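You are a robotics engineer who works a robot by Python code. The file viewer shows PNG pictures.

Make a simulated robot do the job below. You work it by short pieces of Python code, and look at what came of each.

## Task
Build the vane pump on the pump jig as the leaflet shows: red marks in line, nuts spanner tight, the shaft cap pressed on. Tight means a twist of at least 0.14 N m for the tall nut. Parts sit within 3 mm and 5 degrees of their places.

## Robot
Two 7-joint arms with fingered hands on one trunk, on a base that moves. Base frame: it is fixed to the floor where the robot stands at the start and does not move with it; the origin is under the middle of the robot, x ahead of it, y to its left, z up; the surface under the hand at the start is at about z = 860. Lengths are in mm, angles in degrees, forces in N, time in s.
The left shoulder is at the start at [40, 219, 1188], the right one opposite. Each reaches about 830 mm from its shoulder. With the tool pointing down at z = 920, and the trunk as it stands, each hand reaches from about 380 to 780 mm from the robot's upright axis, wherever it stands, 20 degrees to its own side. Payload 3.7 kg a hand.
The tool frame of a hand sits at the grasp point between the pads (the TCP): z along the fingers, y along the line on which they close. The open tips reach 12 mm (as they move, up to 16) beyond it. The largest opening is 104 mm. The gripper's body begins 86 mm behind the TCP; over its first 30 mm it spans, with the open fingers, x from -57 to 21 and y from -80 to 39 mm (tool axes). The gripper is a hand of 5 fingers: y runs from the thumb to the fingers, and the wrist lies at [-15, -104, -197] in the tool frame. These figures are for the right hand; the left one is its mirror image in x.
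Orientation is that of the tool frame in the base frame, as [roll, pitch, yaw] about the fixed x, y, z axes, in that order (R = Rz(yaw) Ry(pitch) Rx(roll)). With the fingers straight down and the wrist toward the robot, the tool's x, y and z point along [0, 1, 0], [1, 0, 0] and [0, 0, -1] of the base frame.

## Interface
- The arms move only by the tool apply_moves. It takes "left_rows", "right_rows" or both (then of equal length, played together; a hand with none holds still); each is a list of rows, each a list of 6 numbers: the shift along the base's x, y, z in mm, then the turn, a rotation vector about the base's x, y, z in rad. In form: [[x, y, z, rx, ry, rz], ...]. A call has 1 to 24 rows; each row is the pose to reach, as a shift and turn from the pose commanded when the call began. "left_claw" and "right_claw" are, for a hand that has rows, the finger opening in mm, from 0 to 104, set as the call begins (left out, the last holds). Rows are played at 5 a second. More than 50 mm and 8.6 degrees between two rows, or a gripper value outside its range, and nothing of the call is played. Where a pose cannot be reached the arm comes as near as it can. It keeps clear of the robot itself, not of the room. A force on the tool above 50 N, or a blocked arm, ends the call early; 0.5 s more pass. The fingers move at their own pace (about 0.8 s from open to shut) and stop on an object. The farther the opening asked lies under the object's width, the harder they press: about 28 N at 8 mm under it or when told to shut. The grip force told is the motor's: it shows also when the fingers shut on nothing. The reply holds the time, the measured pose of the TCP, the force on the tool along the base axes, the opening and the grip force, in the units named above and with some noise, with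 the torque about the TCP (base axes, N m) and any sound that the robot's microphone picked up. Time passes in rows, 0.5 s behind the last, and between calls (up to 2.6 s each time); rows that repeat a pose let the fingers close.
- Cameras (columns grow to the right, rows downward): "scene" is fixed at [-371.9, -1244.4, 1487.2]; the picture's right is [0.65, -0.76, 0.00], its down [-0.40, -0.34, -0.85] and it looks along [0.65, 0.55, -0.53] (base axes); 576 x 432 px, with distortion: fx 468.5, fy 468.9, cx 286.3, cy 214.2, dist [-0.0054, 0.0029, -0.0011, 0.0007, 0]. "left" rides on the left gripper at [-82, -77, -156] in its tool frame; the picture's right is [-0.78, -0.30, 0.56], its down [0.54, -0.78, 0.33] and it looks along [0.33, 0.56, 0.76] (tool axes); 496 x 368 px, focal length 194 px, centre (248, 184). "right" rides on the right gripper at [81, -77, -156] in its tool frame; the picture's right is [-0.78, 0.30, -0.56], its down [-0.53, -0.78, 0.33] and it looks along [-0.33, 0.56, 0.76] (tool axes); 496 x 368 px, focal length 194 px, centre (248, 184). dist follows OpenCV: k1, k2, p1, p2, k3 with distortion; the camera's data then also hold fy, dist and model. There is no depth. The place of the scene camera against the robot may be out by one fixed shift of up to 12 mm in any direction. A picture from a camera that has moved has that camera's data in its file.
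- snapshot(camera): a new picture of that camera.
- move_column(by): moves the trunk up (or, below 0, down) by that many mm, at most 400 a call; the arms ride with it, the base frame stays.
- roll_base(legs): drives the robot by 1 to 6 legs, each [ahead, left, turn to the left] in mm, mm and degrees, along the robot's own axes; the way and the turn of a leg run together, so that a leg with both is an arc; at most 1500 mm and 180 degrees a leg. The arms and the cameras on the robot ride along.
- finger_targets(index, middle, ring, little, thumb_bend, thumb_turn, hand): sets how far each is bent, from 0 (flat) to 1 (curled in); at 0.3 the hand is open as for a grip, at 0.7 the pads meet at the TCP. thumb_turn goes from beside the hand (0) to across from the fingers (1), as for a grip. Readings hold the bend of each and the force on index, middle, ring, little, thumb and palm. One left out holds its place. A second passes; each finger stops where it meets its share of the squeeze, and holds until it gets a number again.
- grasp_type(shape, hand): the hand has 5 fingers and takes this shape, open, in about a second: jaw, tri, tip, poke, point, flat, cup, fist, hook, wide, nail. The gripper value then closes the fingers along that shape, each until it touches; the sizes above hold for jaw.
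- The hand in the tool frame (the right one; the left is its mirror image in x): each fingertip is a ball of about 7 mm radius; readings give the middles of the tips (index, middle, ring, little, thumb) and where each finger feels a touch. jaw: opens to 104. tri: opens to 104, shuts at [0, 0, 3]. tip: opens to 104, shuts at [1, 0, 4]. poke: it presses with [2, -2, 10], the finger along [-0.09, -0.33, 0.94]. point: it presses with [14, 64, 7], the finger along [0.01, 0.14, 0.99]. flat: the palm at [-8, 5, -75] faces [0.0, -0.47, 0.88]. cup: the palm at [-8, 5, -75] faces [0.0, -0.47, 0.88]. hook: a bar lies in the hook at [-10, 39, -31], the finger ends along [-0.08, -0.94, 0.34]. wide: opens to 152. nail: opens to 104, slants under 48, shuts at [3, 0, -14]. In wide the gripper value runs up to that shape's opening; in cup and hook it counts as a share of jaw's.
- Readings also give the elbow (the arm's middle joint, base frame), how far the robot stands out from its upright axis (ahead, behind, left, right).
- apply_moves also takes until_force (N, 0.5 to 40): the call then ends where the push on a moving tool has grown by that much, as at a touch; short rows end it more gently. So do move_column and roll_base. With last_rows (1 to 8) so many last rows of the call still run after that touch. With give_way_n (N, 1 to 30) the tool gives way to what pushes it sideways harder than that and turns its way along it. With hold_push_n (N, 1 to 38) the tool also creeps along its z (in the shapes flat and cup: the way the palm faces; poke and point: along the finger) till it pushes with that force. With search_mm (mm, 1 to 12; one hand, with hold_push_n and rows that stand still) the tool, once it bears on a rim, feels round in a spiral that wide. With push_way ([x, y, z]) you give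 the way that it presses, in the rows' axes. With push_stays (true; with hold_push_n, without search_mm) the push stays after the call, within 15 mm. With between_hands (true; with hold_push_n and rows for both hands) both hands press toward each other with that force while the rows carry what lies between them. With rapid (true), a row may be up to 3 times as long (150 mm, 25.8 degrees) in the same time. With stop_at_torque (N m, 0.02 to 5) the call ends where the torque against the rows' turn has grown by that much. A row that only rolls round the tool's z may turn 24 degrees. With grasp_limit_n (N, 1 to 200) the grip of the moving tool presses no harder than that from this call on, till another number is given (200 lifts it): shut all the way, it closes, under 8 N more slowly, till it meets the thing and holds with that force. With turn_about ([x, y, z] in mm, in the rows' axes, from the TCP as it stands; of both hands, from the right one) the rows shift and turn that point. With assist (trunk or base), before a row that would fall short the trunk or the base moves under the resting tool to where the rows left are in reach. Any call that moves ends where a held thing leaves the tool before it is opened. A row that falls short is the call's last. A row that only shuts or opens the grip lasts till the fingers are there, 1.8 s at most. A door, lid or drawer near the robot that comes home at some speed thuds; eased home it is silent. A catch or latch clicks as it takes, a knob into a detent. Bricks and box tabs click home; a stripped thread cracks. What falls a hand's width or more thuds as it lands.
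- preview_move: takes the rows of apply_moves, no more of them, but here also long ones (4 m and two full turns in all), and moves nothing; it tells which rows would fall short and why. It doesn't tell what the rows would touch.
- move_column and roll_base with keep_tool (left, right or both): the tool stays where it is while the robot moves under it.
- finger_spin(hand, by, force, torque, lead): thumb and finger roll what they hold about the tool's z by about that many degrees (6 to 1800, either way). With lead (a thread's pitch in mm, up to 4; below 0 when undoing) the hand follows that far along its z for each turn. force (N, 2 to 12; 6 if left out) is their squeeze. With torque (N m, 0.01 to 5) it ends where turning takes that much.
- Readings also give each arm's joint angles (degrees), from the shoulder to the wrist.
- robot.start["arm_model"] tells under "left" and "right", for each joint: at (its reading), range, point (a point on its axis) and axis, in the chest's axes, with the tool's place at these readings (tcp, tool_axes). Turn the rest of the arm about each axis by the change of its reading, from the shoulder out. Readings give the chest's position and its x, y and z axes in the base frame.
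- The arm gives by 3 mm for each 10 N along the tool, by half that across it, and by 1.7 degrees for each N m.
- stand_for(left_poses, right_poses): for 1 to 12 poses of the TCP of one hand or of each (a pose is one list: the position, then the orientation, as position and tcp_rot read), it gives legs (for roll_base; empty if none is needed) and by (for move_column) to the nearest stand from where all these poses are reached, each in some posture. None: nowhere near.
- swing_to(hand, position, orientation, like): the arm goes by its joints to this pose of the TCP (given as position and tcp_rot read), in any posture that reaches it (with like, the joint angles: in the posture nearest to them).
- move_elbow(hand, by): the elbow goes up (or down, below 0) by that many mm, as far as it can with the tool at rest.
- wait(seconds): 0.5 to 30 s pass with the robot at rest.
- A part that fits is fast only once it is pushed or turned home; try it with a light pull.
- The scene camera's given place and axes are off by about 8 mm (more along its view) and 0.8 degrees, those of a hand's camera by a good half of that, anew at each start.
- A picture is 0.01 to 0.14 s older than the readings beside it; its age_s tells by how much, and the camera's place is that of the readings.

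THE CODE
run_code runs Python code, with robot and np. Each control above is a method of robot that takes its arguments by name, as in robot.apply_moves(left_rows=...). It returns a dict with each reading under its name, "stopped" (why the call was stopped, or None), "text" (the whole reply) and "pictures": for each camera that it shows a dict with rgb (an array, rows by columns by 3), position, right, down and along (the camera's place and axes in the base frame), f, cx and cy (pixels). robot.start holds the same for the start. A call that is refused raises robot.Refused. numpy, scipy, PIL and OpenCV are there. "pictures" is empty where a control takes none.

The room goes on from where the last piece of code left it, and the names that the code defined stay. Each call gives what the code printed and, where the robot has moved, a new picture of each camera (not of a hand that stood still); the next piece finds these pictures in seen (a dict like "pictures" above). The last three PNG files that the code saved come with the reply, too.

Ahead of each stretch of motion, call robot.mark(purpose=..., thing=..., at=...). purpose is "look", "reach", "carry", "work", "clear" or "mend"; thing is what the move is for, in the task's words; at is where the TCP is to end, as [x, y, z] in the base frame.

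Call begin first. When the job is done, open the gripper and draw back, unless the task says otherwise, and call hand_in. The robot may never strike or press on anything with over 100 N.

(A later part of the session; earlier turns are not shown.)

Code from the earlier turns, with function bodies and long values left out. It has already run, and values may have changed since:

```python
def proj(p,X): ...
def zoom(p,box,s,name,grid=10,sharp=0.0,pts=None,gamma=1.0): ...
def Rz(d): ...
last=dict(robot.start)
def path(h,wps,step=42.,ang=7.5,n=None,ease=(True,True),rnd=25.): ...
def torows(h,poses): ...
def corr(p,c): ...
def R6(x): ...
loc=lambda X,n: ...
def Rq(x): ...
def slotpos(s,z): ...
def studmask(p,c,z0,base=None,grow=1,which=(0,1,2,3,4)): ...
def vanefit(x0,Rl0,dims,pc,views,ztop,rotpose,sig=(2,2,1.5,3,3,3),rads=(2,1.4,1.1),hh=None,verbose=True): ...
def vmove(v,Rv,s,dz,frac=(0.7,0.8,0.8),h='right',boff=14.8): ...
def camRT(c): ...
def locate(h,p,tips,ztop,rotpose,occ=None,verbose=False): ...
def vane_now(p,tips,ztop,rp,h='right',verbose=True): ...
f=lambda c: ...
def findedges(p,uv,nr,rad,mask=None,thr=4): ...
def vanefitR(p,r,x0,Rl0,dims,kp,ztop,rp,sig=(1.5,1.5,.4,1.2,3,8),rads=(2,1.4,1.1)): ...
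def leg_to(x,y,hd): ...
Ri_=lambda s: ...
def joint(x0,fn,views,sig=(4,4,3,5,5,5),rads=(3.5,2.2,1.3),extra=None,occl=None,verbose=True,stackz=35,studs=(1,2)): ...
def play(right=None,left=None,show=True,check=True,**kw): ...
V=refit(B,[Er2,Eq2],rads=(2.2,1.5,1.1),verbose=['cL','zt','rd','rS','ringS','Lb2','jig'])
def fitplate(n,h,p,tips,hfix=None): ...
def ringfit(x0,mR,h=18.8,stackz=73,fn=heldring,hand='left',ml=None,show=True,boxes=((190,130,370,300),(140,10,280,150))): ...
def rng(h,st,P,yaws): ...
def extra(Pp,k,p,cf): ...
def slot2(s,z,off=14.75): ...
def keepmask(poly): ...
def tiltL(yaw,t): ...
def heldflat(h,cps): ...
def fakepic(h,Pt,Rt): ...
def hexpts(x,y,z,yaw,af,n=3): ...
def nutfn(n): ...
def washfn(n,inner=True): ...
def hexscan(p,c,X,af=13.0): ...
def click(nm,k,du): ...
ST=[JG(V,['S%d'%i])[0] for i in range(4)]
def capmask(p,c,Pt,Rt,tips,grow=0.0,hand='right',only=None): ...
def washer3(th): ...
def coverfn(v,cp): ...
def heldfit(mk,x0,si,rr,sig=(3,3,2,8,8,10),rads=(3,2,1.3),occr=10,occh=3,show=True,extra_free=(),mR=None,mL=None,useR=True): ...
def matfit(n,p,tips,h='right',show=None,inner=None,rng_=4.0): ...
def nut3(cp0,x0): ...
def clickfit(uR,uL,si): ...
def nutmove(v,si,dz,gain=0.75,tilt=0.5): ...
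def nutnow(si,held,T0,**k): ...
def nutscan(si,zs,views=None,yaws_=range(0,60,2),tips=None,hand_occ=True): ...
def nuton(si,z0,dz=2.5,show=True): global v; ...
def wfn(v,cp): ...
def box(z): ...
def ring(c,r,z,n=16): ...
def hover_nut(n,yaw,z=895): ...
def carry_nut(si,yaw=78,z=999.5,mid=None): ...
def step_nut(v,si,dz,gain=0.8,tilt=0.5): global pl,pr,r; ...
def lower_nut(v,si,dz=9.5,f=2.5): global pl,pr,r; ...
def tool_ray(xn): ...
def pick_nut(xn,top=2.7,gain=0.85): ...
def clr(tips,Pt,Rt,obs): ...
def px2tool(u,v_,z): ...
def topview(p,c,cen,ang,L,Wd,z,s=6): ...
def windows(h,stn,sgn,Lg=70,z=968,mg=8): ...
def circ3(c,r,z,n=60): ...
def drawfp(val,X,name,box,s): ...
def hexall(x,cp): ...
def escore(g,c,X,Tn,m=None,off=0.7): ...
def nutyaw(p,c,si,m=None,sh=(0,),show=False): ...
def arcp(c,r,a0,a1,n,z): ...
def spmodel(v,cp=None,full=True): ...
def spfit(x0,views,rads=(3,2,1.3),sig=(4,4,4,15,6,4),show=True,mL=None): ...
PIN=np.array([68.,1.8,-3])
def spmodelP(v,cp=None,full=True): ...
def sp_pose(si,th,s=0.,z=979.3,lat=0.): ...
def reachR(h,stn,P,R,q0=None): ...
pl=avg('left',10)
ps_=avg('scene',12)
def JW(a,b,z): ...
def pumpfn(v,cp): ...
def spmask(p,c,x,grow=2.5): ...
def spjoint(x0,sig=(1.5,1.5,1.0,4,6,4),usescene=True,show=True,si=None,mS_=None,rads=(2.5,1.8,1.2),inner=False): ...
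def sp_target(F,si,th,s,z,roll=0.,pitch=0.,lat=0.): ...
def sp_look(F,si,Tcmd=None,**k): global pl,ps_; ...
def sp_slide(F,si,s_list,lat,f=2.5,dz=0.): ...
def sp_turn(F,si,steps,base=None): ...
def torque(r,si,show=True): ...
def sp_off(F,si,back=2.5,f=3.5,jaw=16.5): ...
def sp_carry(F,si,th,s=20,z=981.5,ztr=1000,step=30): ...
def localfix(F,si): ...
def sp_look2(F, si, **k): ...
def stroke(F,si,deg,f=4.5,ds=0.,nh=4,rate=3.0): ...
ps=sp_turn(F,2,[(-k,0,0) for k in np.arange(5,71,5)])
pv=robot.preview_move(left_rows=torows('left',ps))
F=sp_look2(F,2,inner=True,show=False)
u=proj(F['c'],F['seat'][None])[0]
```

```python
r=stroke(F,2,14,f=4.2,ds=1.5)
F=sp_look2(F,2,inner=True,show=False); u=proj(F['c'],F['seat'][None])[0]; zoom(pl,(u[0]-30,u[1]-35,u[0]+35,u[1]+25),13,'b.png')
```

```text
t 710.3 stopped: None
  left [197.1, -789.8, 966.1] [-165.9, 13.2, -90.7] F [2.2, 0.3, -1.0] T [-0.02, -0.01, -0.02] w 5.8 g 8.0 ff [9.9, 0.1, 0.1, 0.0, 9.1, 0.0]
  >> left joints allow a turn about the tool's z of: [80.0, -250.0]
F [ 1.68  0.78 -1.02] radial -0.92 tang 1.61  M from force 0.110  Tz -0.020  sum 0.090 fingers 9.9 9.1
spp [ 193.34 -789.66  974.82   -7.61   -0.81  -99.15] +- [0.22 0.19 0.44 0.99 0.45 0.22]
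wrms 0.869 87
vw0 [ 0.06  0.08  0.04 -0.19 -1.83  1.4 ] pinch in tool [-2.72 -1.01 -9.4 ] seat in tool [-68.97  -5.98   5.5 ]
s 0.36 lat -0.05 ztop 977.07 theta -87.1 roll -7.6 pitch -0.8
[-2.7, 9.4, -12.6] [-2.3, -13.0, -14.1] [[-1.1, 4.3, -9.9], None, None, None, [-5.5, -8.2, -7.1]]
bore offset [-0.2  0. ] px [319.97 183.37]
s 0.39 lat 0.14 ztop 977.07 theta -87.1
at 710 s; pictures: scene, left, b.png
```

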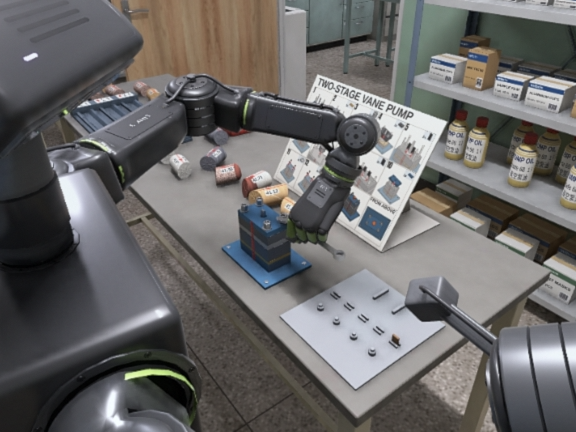

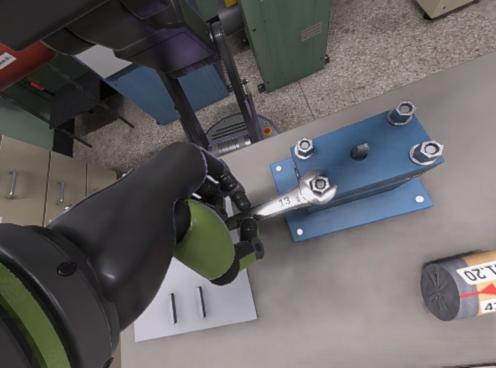

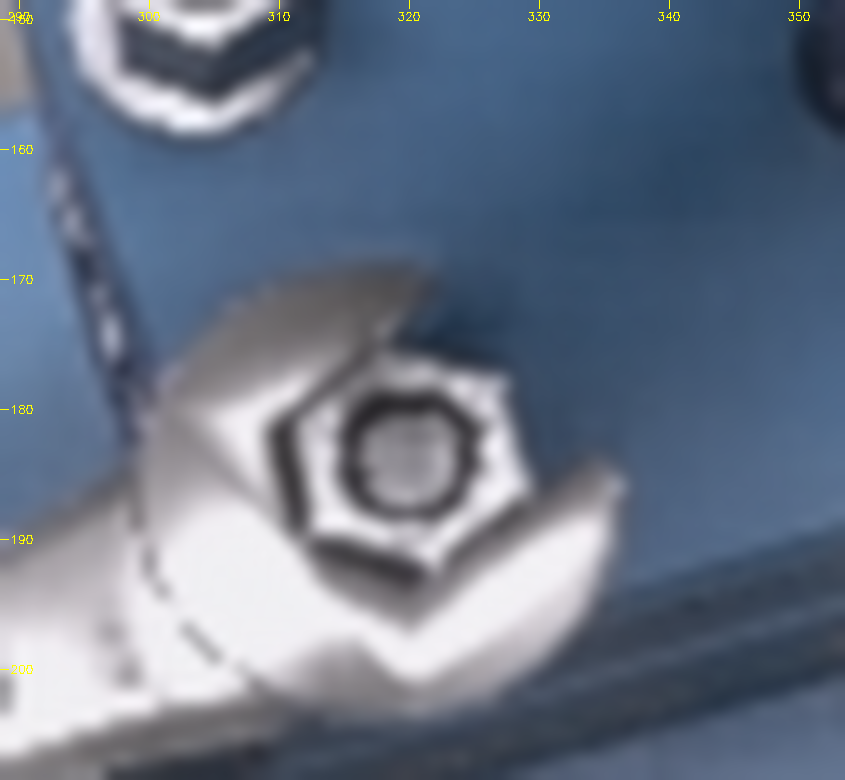

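```python
print(robot.preview_move(left_rows=torows('left',sp_turn(F,2,[(-k,0,0) for k in (5,10,15,20,25)])))['text'][:200])
r=stroke(F,2,13,f=3.8,ds=-0.3)
F=sp_look2(F,2,inner=True,show=False); u=proj(F['c'],F['seat'][None])[0]; zoom(pl,(u[0]-30,u[1]-35,u[0]+35,u[1]+25),13,'b.png')
```

```text
every row is in reach
left fingertips at the last pose, as now bent (base frame): [[159.0, -775.0, 977.0], [149.0, -795.0, 1020.0], [141.0, -810.0, 1024.0], [136.0, -822.0, 1027.0], [177.0, -786.0, 98
t 712.3 stopped: None
  left [182.4, -788.3, 966.8] [-166.2, 13.4, -103.6] F [1.0, 0.8, -1.7] T [-0.03, 0.01, -0.06] w 5.8 g 7.9 ff [9.8, 0.0, 0.0, 0.0, 8.4, 0.0]
  >> left joints allow a turn about the tool's z of: [80.0, -250.0]
F [ 1.77  0.49 -0.56] radial -0.99 tang 1.55  M from force 0.108  Tz -0.060  sum 0.048 fingers 9.8 8.4
spp [ 179.42 -786.72  975.     -7.4     1.46 -111.46] +- [0.23 0.18 0.55 1.42 0.69 0.23]
wrms 0.67 76
vw0 [ 0.04  0.04  0.06  0.32 -1.62  1.22] pinch in tool [-2.03 -1.15 -9.  ] seat in tool [-68.79  -6.39   3.32]
s 1.14 lat 0.42 ztop 979.94 theta -99.4 roll -7.4 pitch 1.5
[-2.7, 9.4, -12.6] [-2.6, -12.7, -13.9] [[-2.0, 3.4, -9.8], None, None, None, [-3.7, -8.8, -7.2]]
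bore offset [-0.1  0.2] px [319.66 182.81]
s 1.33 lat 0.53 ztop 979.94 theta -99.4
at 712 s; pictures: scene, left, b.png
```

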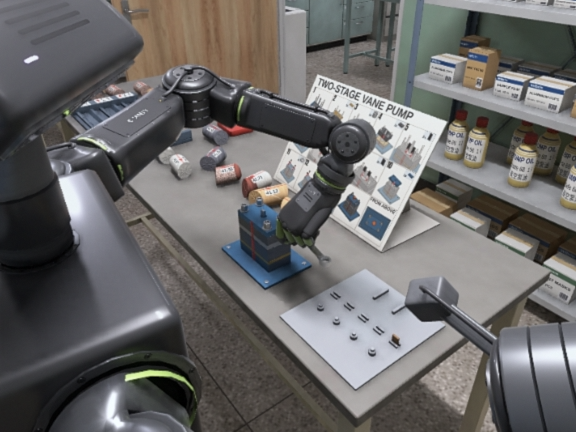

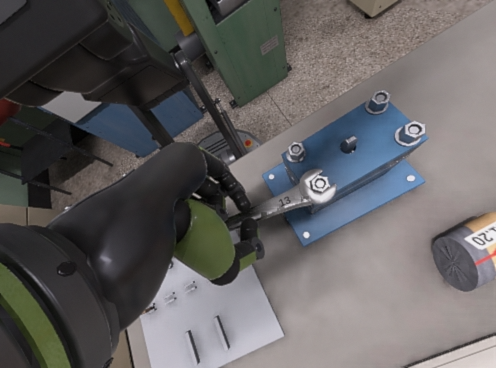

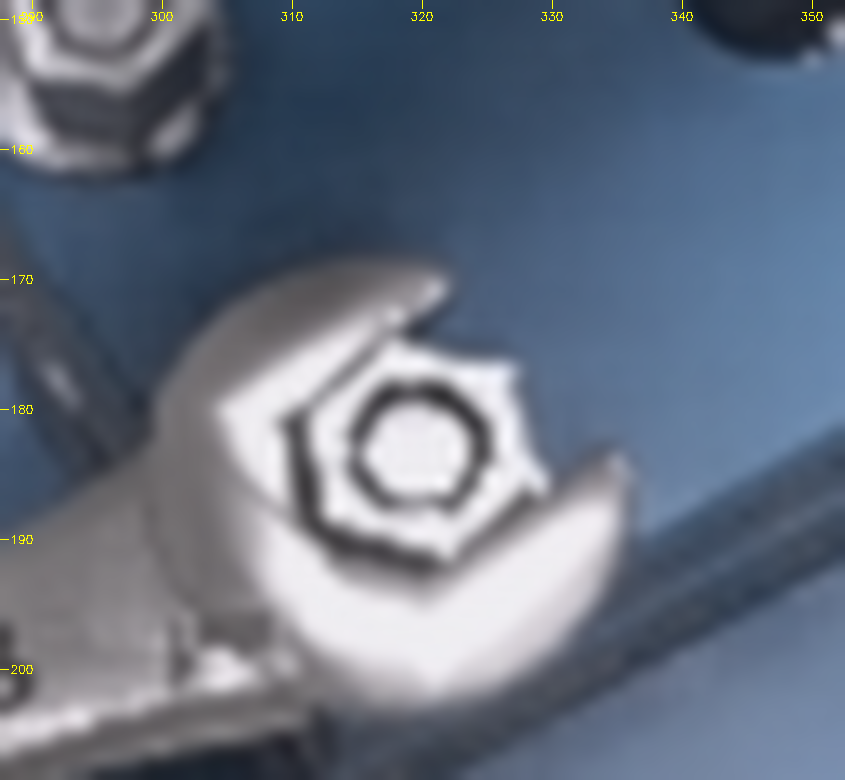

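```python
r=stroke(F,2,14,f=3.8,ds=-0.6)
F=sp_look2(F,2,inner=True,show=False); u=proj(F['c'],F['seat'][None])[0]; zoom(pl,(u[0]-30,u[1]-35,u[0]+35,u[1]+25),13,'b.png'); print(r['left_joint angles'],r['left_elbow'])
```

```text
t 714.1 stopped: stopped in row 6 (left hand): the force on the tool changed by as much as was asked; the commanded pose now lies on the row's line, as far along as the tool got
  left [169.7, -780.5, 967.4] [-166.0, 13.4, -115.7] F [-1.2, -3.8, -0.5] T [0.03, -0.02, -0.04] w 5.8 g 8.0 ff [9.2, 0.1, 0.1, 0.0, 8.4, 0.0]
  >> left joints allow a turn about the tool's z of: [70.0, -180.0] | stopped in row 6 (left hand): the force on the tool changed by as much as was asked; the commanded pose now lies on the row's line, as far along as the tool got
F [-1.2 -3.8 -0.5] radial 3.90 tang 0.82  M from force 0.055  Tz -0.040  sum 0.015 fingers 9.2 8.4
spp [ 165.95 -779.48  975.65   -7.27   -0.13 -124.04] +- [0.22 0.2  0.57 1.42 0.9  0.22]
wrms 0.716 57
vw0 [ 0.01  0.11 -0.01 -1.13 -1.23  0.78] pinch in tool [-2.17 -0.98 -9.01] seat in tool [-68.54  -6.18   5.3 ]
s 0.39 lat 0.25 ztop 978.70 theta -112.0 roll -7.3 pitch -0.1
[-2.7, 9.4, -12.6] [-2.3, -12.2, -13.5] [[-2.6, 3.9, -9.8], None, None, None, [-3.6, -8.5, -6.6]]
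bore offset [-0.2  0.1] px [319.22 183.91]
s 0.43 lat 0.47 ztop 978.70 theta -112.0
[102.6, 35.8, -105.5, 99.4, 109.8, -104.4, -123.8] [112.3, -579.5, 1222.6]
at 714 s; pictures: scene, left, b.png
```

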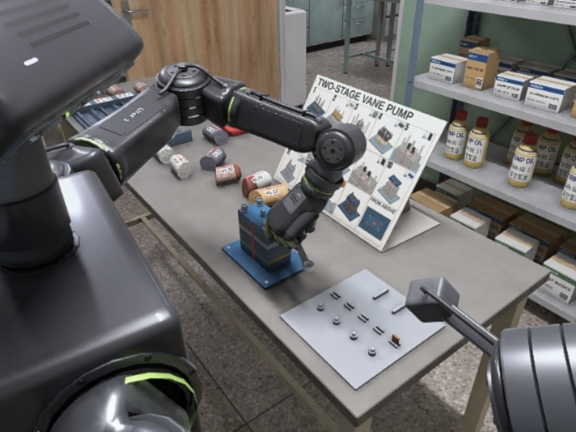

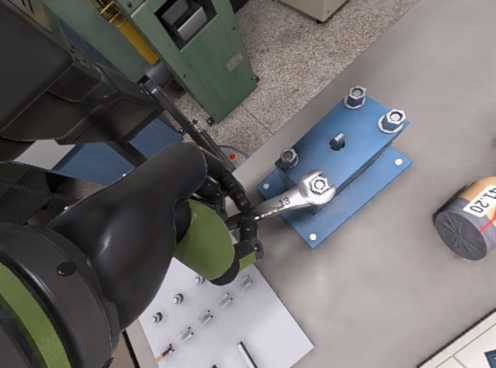

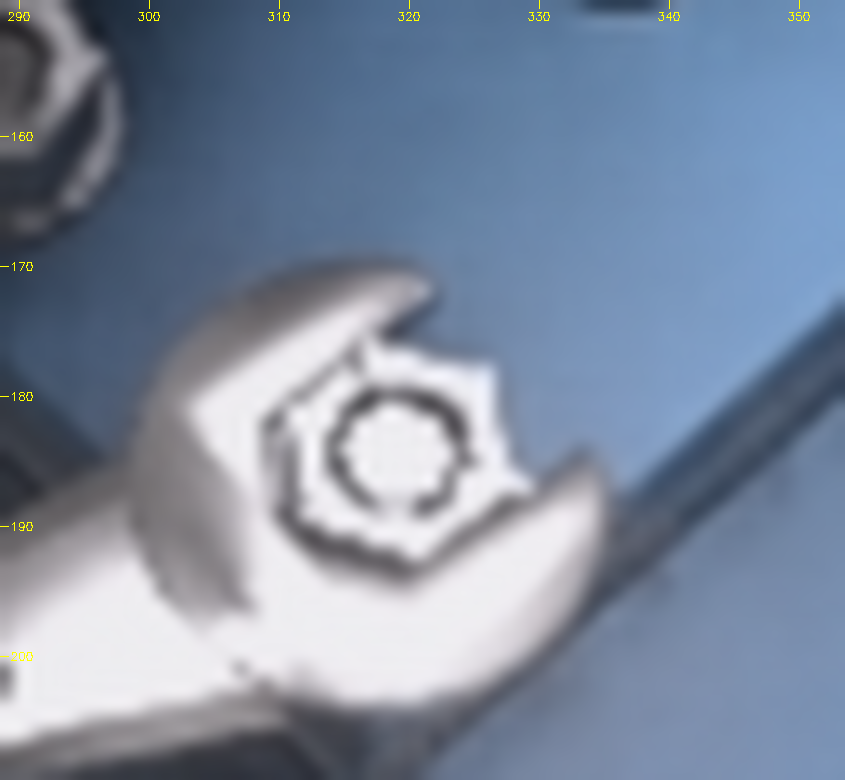

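```python
print(robot.preview_move(left_rows=torows('left',sp_turn(F,2,[(-k,0,0) for k in (5,10,15,20,25,30,35)])))['text'][:300])
r=stroke(F,2,14,f=7,ds=2.0)
F=sp_look2(F,2,inner=True,show=False); u=proj(F['c'],F['seat'][None])[0]; zoom(pl,(u[0]-30,u[1]-35,u[0]+35,u[1]+25),13,'b.png'); print(r['left_joint angles'],r['left_elbow'])
```

```text
every row is in reach
left fingertips at the last pose, as now bent (base frame): [[137.0, -738.0, 977.0], [118.0, -749.0, 1020.0], [103.0, -758.0, 1024.0], [92.0, -764.0, 1027.0], [146.0, -758.0, 983.0]]
t 716.0 stopped: None
  left [155.2, -771.8, 966.2] [-165.9, 13.1, -129.5] F [3.3, -0.2, -0.2] T [0.0, 0.03, -0.06] w 5.7 g 8.2 ff [9.6, 0.0, 0.1, 0.1, 8.8, 0.1]
  >> left joints allow a turn about the tool's z of: [70.0, -170.0]
F [ 3.75  0.29 -0.28] radial -2.80 tang 2.52  M from force 0.173  Tz -0.060  sum 0.113 fingers 9.6 8.8
spp [ 154.11 -770.64  974.91   -7.03    0.71 -136.32] +- [0.2  0.18 0.58 1.34 0.63 0.2 ]
wrms 0.582 70
vw0 [-0.08  0.   -0.1  -0.25 -0.52  1.4 ] pinch in tool [-2.45 -1.82 -8.93] seat in tool [-69.24  -5.59   3.75]
s 0.93 lat 0.04 ztop 978.94 theta -124.3 roll -7.0 pitch 0.7
[-4.5, 8.5, -13.5] [-2.6, -12.4, -13.9] [[-2.4, 3.5, -10.1], None, None, None, [-3.8, -9.3, -6.2]]
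bore offset [-0.2  0.2] px [319.73 182.07]
s 1.01 lat 0.31 ztop 978.94 theta -124.3
[105.9, 37.4, -108.9, 107.6, 106.9, -102.8, -132.5] [105.6, -571.9, 1235.5]
at 716 s; pictures: scene, left, b.png
```

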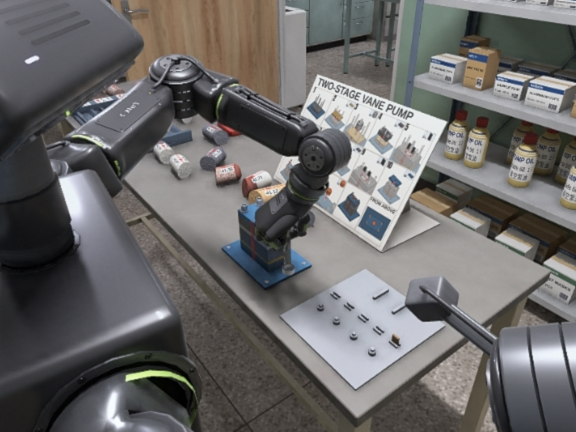

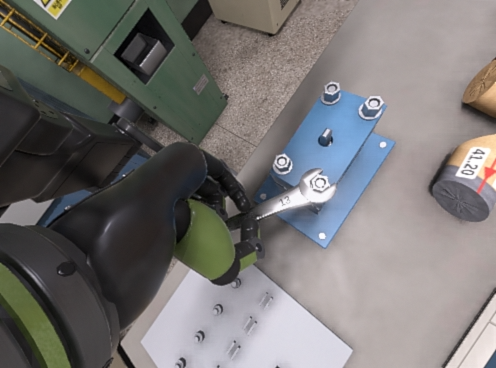

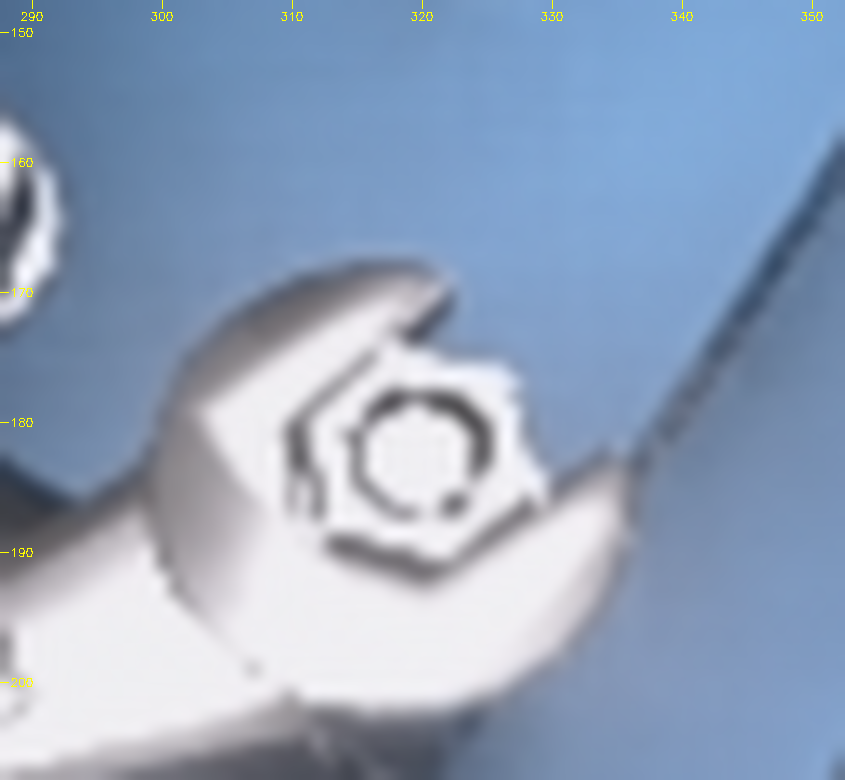

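```python
r=stroke(F,2,19,f=6,ds=-0.8,nh=6)
F=sp_look2(F,2,inner=True,show=False); zoom(pl,(240,130,370,230),7,'b.png'); print(r['left_joint angles'],r['left_elbow'])
```

```text
t 718.8 stopped: None
  left [143.1, -753.0, 967.5] [-165.7, 13.1, -148.5] F [3.0, -2.9, -0.5] T [-0.04, -0.03, -0.01] w 5.5 g 7.7 ff [9.1, 0.0, 0.1, 0.0, 8.3, 0.0]
  >> left joints allow a turn about the tool's z of: [60.0, -180.0]
F [ 2.06 -3.12 -0.85] radial -0.38 tang 3.72  M from force 0.250  Tz -0.010  sum 0.240 fingers 9.1 8.3
spp [ 141.13 -753.52  975.47   -7.21    1.84 -154.77] +- [0.2  0.19 0.56 1.31 0.64 0.19]
wrms 0.715 83
vw0 [ 0.09  0.01 -0.05 -0.52 -2.22  1.7 ] pinch in tool [-1.83 -2.57 -9.27] seat in tool [-68.88  -6.05   2.04]
s 1.60 lat 0.63 ztop 980.84 theta -142.7 roll -7.2 pitch 1.8
[-4.5, 8.5, -13.5] [-2.6, -12.4, -13.9] [[-2.1, 4.3, -9.8], None, None, None, [-1.9, -9.1, -7.1]]
bore offset [0.1 0. ] px [319.31 181.88]
s 1.68 lat 0.56 ztop 980.84 theta -142.7
[108.1, 42.1, -110.0, 118.5, 99.8, -103.1, -145.5] [98.2, -543.9, 1234.9]
at 719 s; pictures: scene, left, b.png
```

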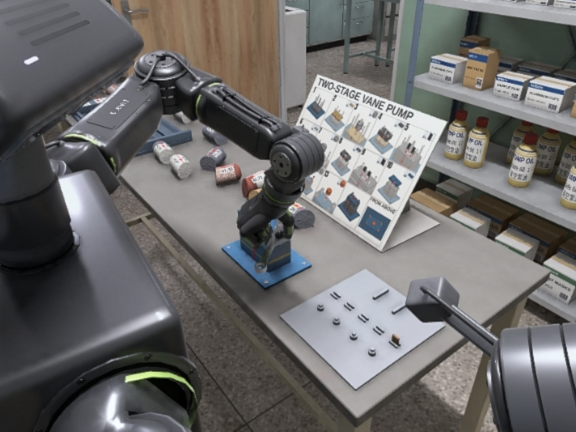

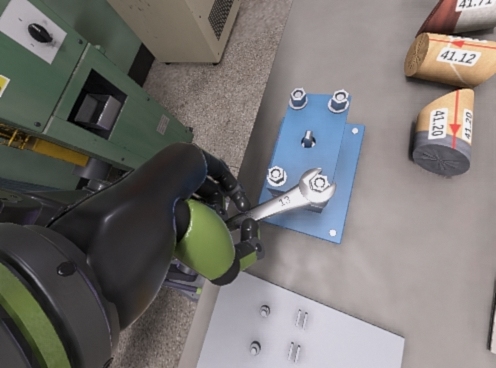

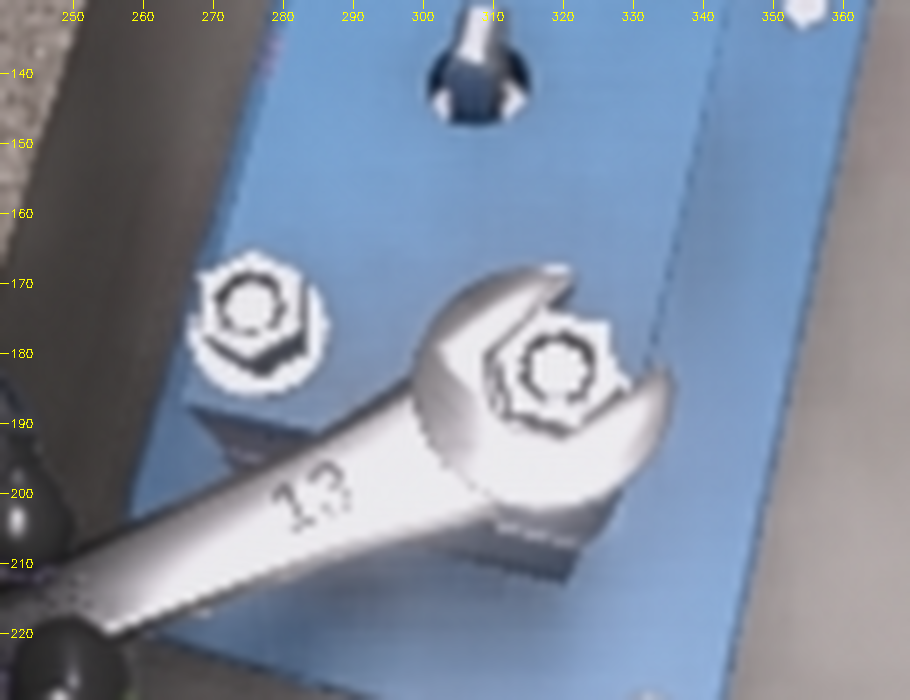

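```python
def sp_off(F,si,back=5.5,f=5,jaw=16.0,s_end=18):
    Pc,Rc=F['Tc']; o=np.r_[ST[si][:2],0]; Q=Rz(back); a=np.radians(F['x'][5]+back+jaw); u=np.array([np.cos(a),np.sin(a),0]); P1=o+Q@(Pc-o)
    D=s_end-(F['seat']-ST[si])@u; Qh=Rz(back/2)
    ps=[(o+Qh@(Pc-o),Qh@Rc)]+[(P1+u*D*k,Q@Rc) for k in (0,.1,.3,.55,.82,1,1)]
    robot.mark(purpose='clear',thing='tall nut (with the spanner)',at=[float(k) for k in ps[-1][0]])
    return play(left=ps,check=False,until_force=f)
r=sp_off(F,2,f=6.5); torque(r,2)
F['x'][3]=0
F=sp_look2(F,2)
for i in (1,2,3,0): print(i,nutyaw(pl,F['c'],i,m=spmask(pl,F['c'],F['x'],1),sh=(-0.8,-0.4,0,0.4,0.8))[0])
```

```text
t 720.6 stopped: None
  left [133.4, -770.2, 966.4] [-166.1, 13.2, -143.0] F [-0.6, -0.1, -0.4] T [-0.01, -0.02, 0.0] w 5.7 g 8.0 ff [7.9, 0.0, 0.0, 0.1, 6.9, 0.0]
  >> left joints allow a turn about the tool's z of: [60.0, -170.0]
F [-0.6 -0.1 -0.4] radial 0.55 tang -0.26  M from force -0.022  Tz 0.000  sum -0.022 fingers 7.9 6.9
spp [ 133.29 -772.02  975.51    0.83    2.34 -147.52] +- [0.18 0.2  0.58 1.19 0.88 0.26]
wrms 0.748 83
vw0 [ 0.15  0.04 -0.07 -1.09 -2.05  0.83] pinch in tool [-1.72 -4.73 -8.64] seat in tool [-68.98  -5.85   1.86]
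s 17.80 lat -2.32 ztop 981.26 theta -135.5 roll 0.8 pitch 2.3
[-3.3, 9.1, -14.1] [-2.2, -12.9, -14.3] [[-3.3, 3.9, -11.2], None, None, None, [-3.9, -8.6, -7.3]]
bore offset [ 0.1 -0.3] px [336.89 171.39]
s 17.63 lat -2.59 ztop 981.26 theta -135.5
1 (np.float64(10.146673202514648), 0, 0, 0)
2 (np.float64(10.21663351619945), 18, 0, 0)
3 (np.float64(9.731231113649764), 42, 0, 0)
0 (np.float64(8.79726505279541), 22, 0, 0)
at 721 s; pictures: scene, left, a.png, b.png, c.png
```

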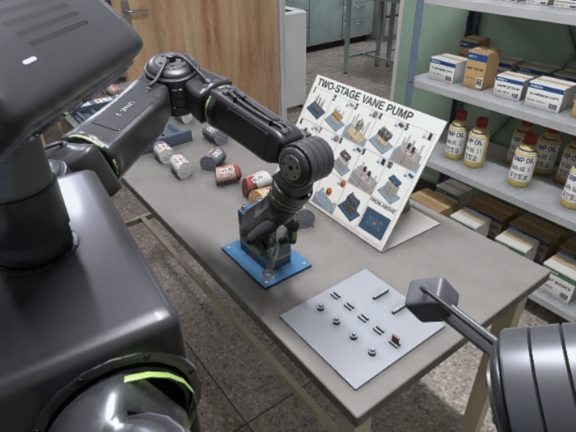

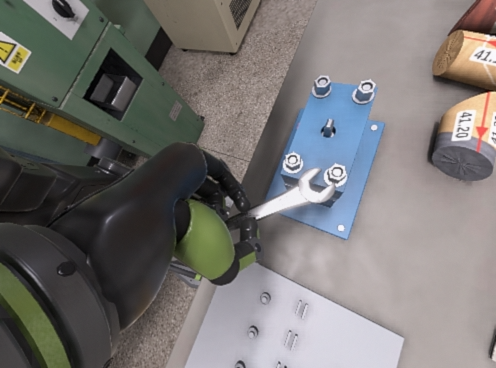

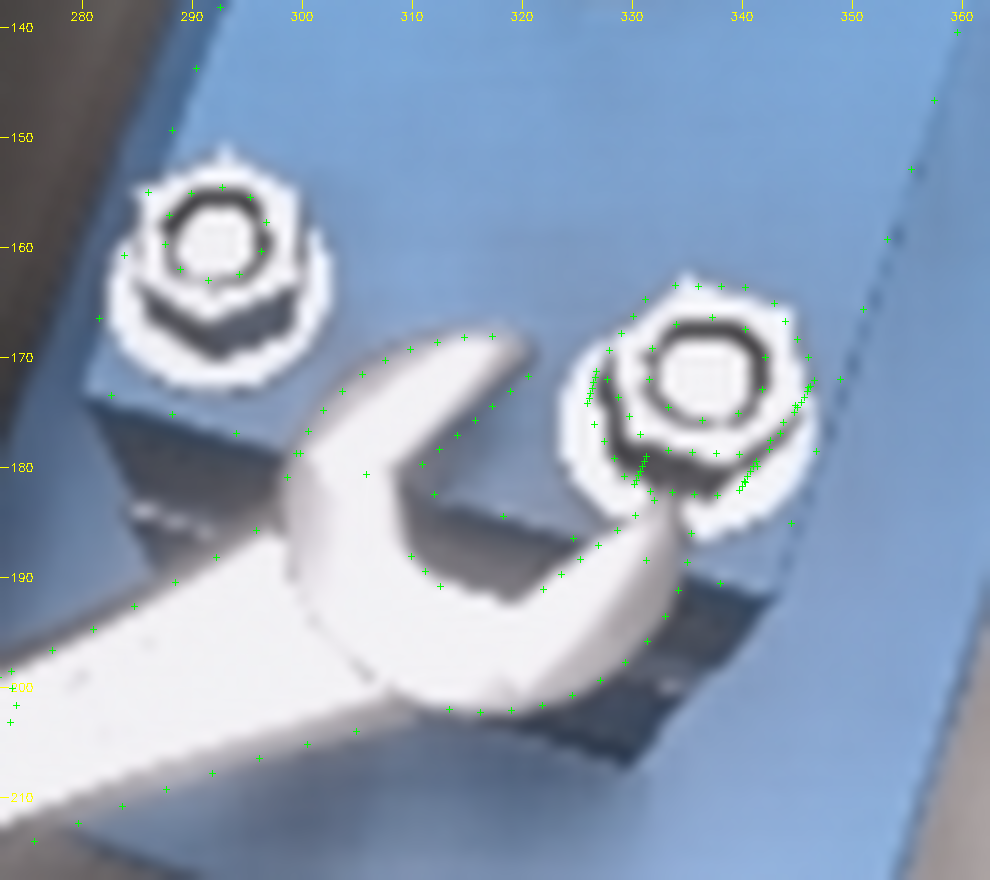

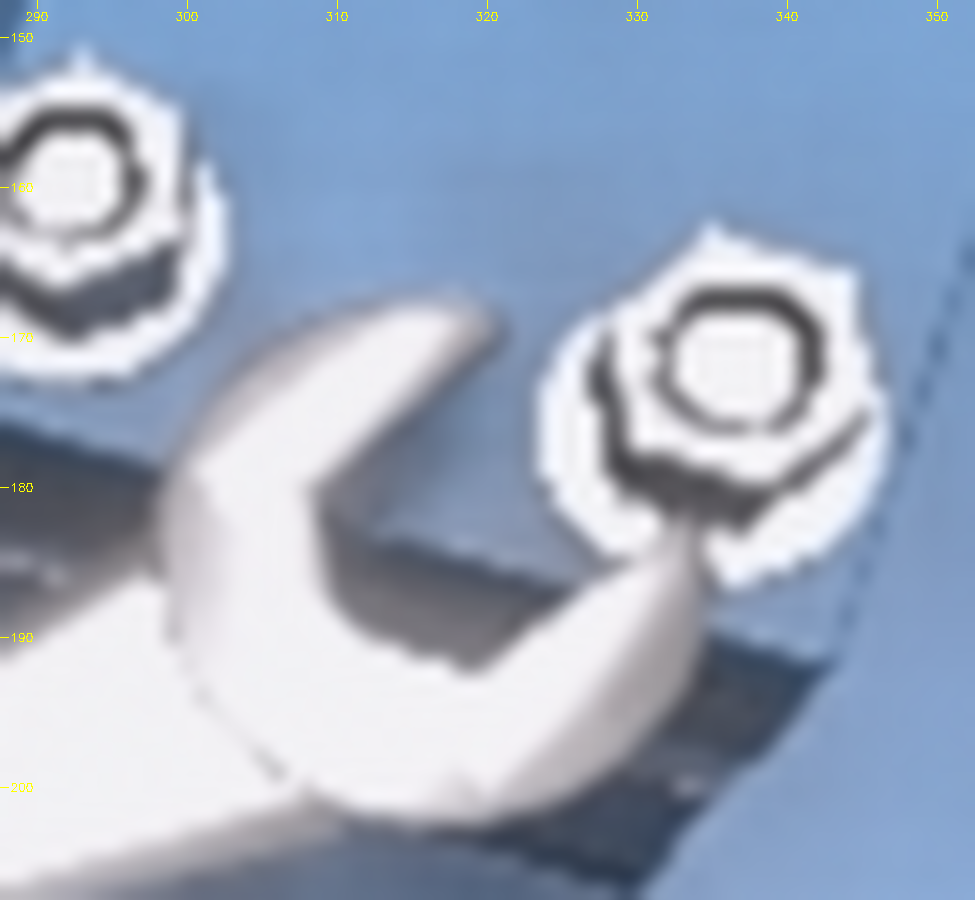

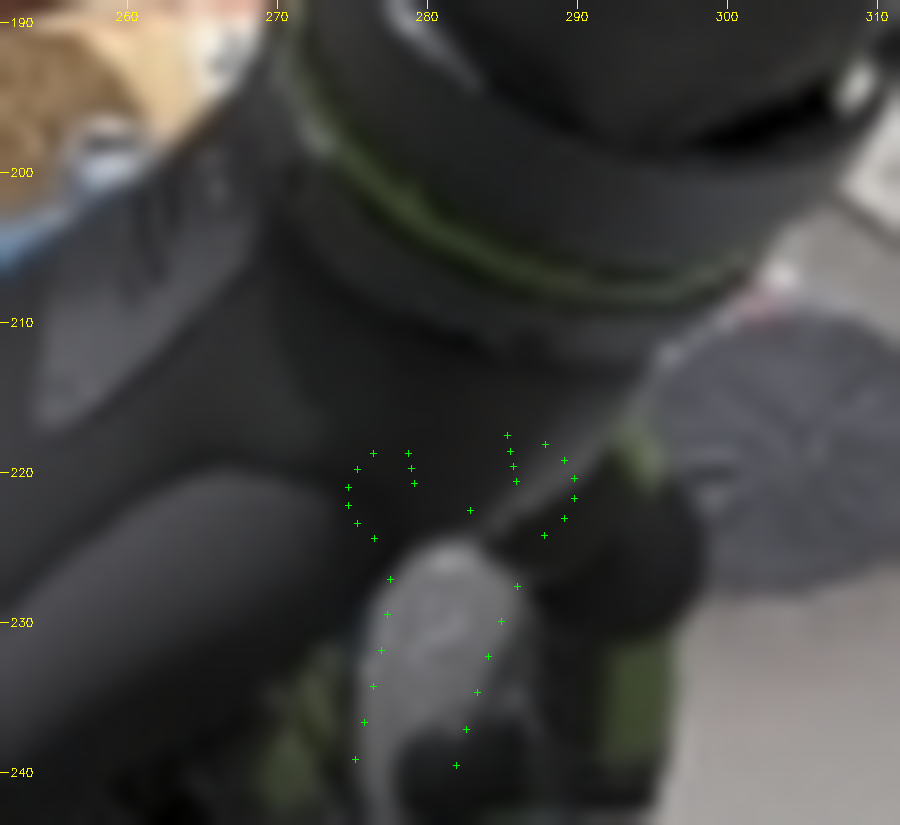

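```python
NY={0:24,1:59,2:18,3:42}
F['x'][3]=0
F=sp_look2(F,2,usescene=False,show=False)
kw=dict(roll=F['x'][3],pitch=F['x'][4]); zt=F['seat'][2]-1.5
P1,R1=sp_target(F,1,-97.5,18.5,zt,**kw)
Pm,Rm2=sp_target(F,1,-114,31,zt+1,lat=14,**kw)
P2,R2_=sp_target(F,1,-99,26,zt,**kw)
ps=path('left',[(Pm,Rm2),(P2,R2_),(P1,R1)],rnd=5,step=24,ang=6)
hp=F['Tc'][1].T@(F['seat']-F['Tc'][0])
for p_,R_ in ps:
    s_=p_+R_@hp; print(np.round(loc(s_,'jig')[:2]),round(s_[2],1),[round(float(np.linalg.norm((s_-ST[i])[:2])),1) for i in (1,2)])
print(robot.preview_move(left_rows=torows('left',ps))['text'][:100])
```

```text
spp [ 133.44 -772.28  976.3     1.1     1.15 -147.16] +- [0.21 0.21 0.59 1.34 1.05 0.29]
wrms 0.592 53
vw0 [ 0.15  0.05 -0.08 -1.12 -2.03  0.82] pinch in tool [-1.88 -5.18 -9.31] seat in tool [-68.95  -5.56   2.46]
s 17.67 lat -2.53 ztop 980.63 theta -135.1 roll 1.1 pitch 1.2
[-3.3, 9.1, -14.1] [-2.2, -12.9, -14.3] [[-3.3, 3.9, -11.2], None, None, None, [-3.9, -8.6, -7.3]]
bore offset [ 0.1 -0.3] px [336.9  171.37]
s 17.50 lat -2.80 ztop 980.63 theta -135.1
[  7. -57.] 980.6 [30.3, 20.0]
[  4. -60.] 980.5 [29.7, 24.4]
[ -0. -65.] 980.4 [29.9, 30.5]
[ -5. -69.] 980.2 [31.6, 37.1]
[ -9. -73.] 980.1 [33.2, 42.4]
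[-11. -70.] 979.7 [30.0, 41.9]
[-14. -68.] 979.4 [27.4, 42.3]
[-15. -65.] 979.2 [24.3, 41.8]
[-16. -59.] 979.1 [18.5, 39.3]
every row is in reach
left fingertips at the last pose, as now bent (base frame): [[133.0, -792.0, 9
at 721 s; pictures: scene
```

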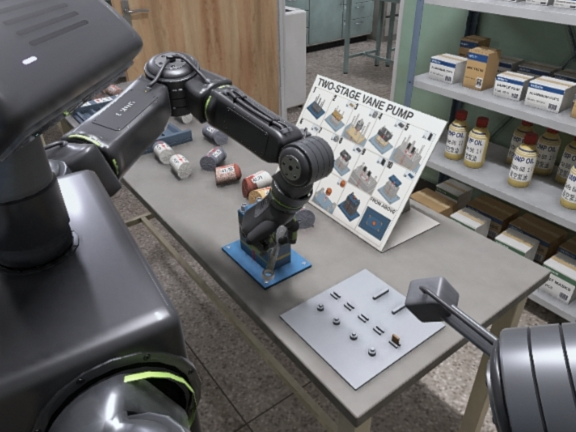

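```python
def sp_look2(F,si,**k):
    Pc,Rc=F['Tc']; x=F['x'].copy(); pin=Pc+Rc@np.array([-2.2,-1.3,-9.3]); old=x[:3]-F['seat']; new=pin-F['seat']
    x[5]+=np.degrees(np.arctan2(new[1],new[0])-np.arctan2(old[1],old[0])); x[5]=F['x'][5]+(x[5]-F['x'][5]+180)%360-180; x[:3]=pin
    G_=dict(F,x=x); G_=sp_look(G_,si,**{**dict(sig=(.35,.35,0.5,1.5,5,4)),**k}); return localfix(G_,si)
F['x'][3]=0
F=sp_look2(F,2,usescene=False,show=False)
kw=dict(roll=F['x'][3],pitch=F['x'][4]); zt=F['seat'][2]-1.5
P1,R1=sp_target(F,1,-97.5,19,zt,**kw); Pm,Rm2=sp_target(F,1,-114,30,zt+1,lat=13,**kw); P2,R2_=sp_target(F,1,-99,26,zt,**kw)
ps=path('left',[(Pm,Rm2),(P2,R2_),(P1,R1)],rnd=5,step=24,ang=6)
robot.mark(purpose='carry',thing='spanner',at=[float(k) for k in P1])
r=play(left=ps)
F=sp_look2(F,1,usescene=False)
```

```text
spp [ 131.49 -769.07  975.36    1.37    1.87 -150.18] +- [0.17 0.18 0.49 1.34 1.07 0.28]
wrms 0.804 47
vw0 [ 0.15  0.04 -0.08 -1.09 -2.06  0.88] pinch in tool [-2.03 -1.35 -9.28] seat in tool [-68.98  -5.37   2.47]
s 17.68 lat -1.78 ztop 980.53 theta -138.1 roll 1.4 pitch 1.9
[-3.3, 9.1, -14.1] [-2.2, -12.9, -14.3] [[-3.3, 3.9, -11.2], None, None, None, [-3.9, -8.6, -7.3]]
bore offset [ 0.1 -0.3] px [336.91 171.38]
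s 17.52 lat -2.06 ztop 980.53 theta -138.1
t 722.8 stopped: None
  left [147.3, -798.0, 963.8] [-165.8, 13.3, -102.4] F [-0.1, -0.1, -1.4] T [0.01, 0.04, 0.01] w 5.1 g 7.9 ff [8.5, 0.1, 0.1, 0.0, 7.7, 0.0]
  >> left joints allow a turn about the tool's z of: [90.0, -150.0]
spp [ 144.29 -798.75  973.11    2.25    8.76 -110.65] +- [0.17 0.17 0.47 1.32 1.15 0.36]
wrms 0.767 57
vw0 [ 0.12  0.04 -0.09 -0.44 -0.54 -0.22] pinch in tool [-1.7  -1.29 -9.1 ] seat in tool [-69.34  -7.86  -4.88]
s 21.53 lat 1.55 ztop 986.35 theta -98.6 roll 2.2 pitch 8.8
[-3.3, 9.1, -14.1] [-2.2, -12.9, -14.3] [[-3.0, 4.6, -11.2], None, None, None, [-3.8, -7.0, -5.3]]
bore offset [ 0.2 -0.1] px [337.11 166.47]
s 21.44 lat 1.35 ztop 986.35 theta -98.6
at 723 s; pictures: scene, left, a.png, b.png, c.png
```

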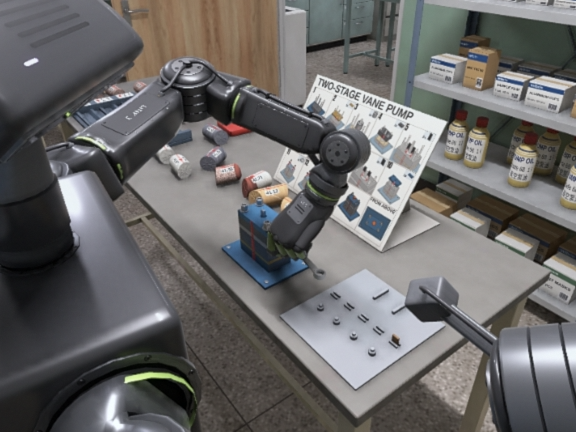

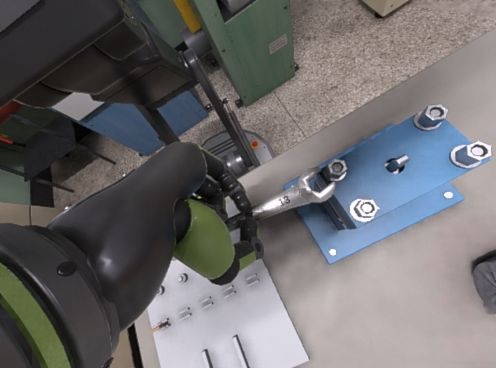

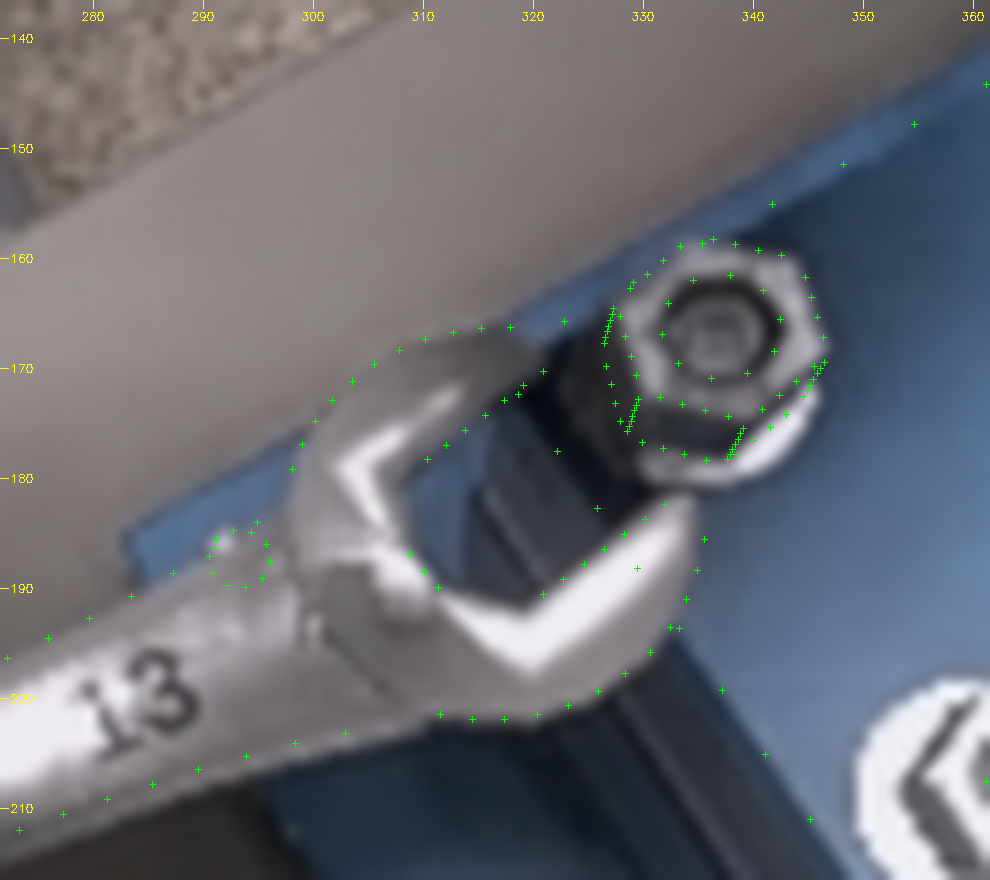

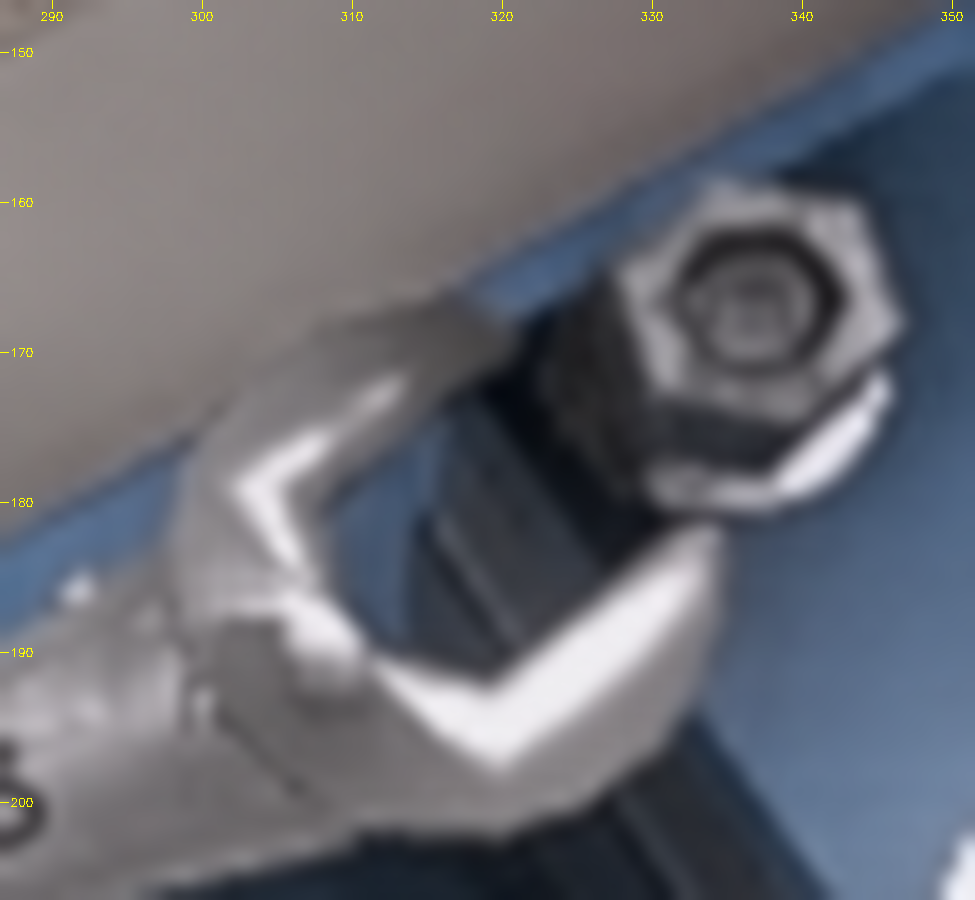

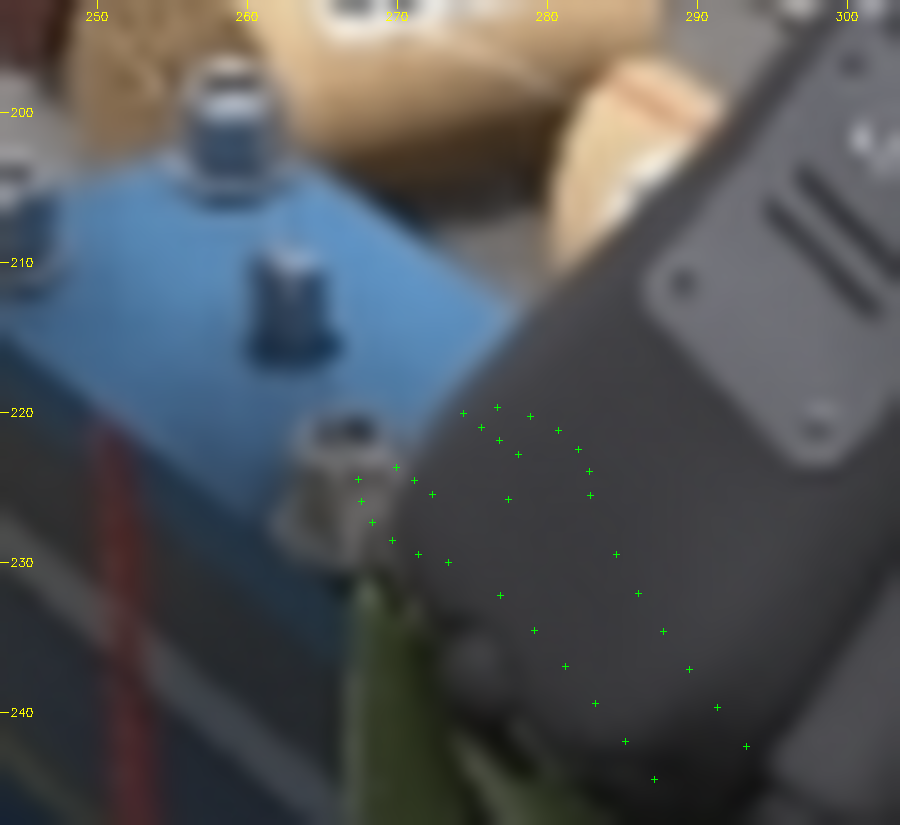

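```python
def ringpts(x): 
    o=x[:3]-R6(x)@PIN; return o+np.r_[arcp((151,2.5),10.3,0,360,16,1)[0]]@R6(x).T
cS=corr(ps_,V['cS']); xa=F['x'].copy(); xb=xa.copy(); xb[4]=1.9; xc=xa.copy(); xc[4]=-3
zoom(ps_,(295,250,340,290),20,'a.png',pts=proj(cS,ringpts(xa))); zoom(ps_,(295,250,340,290),20,'b.png',pts=proj(cS,ringpts(xb)))
```

```text
at 723 s; pictures: a.png, b.png
```

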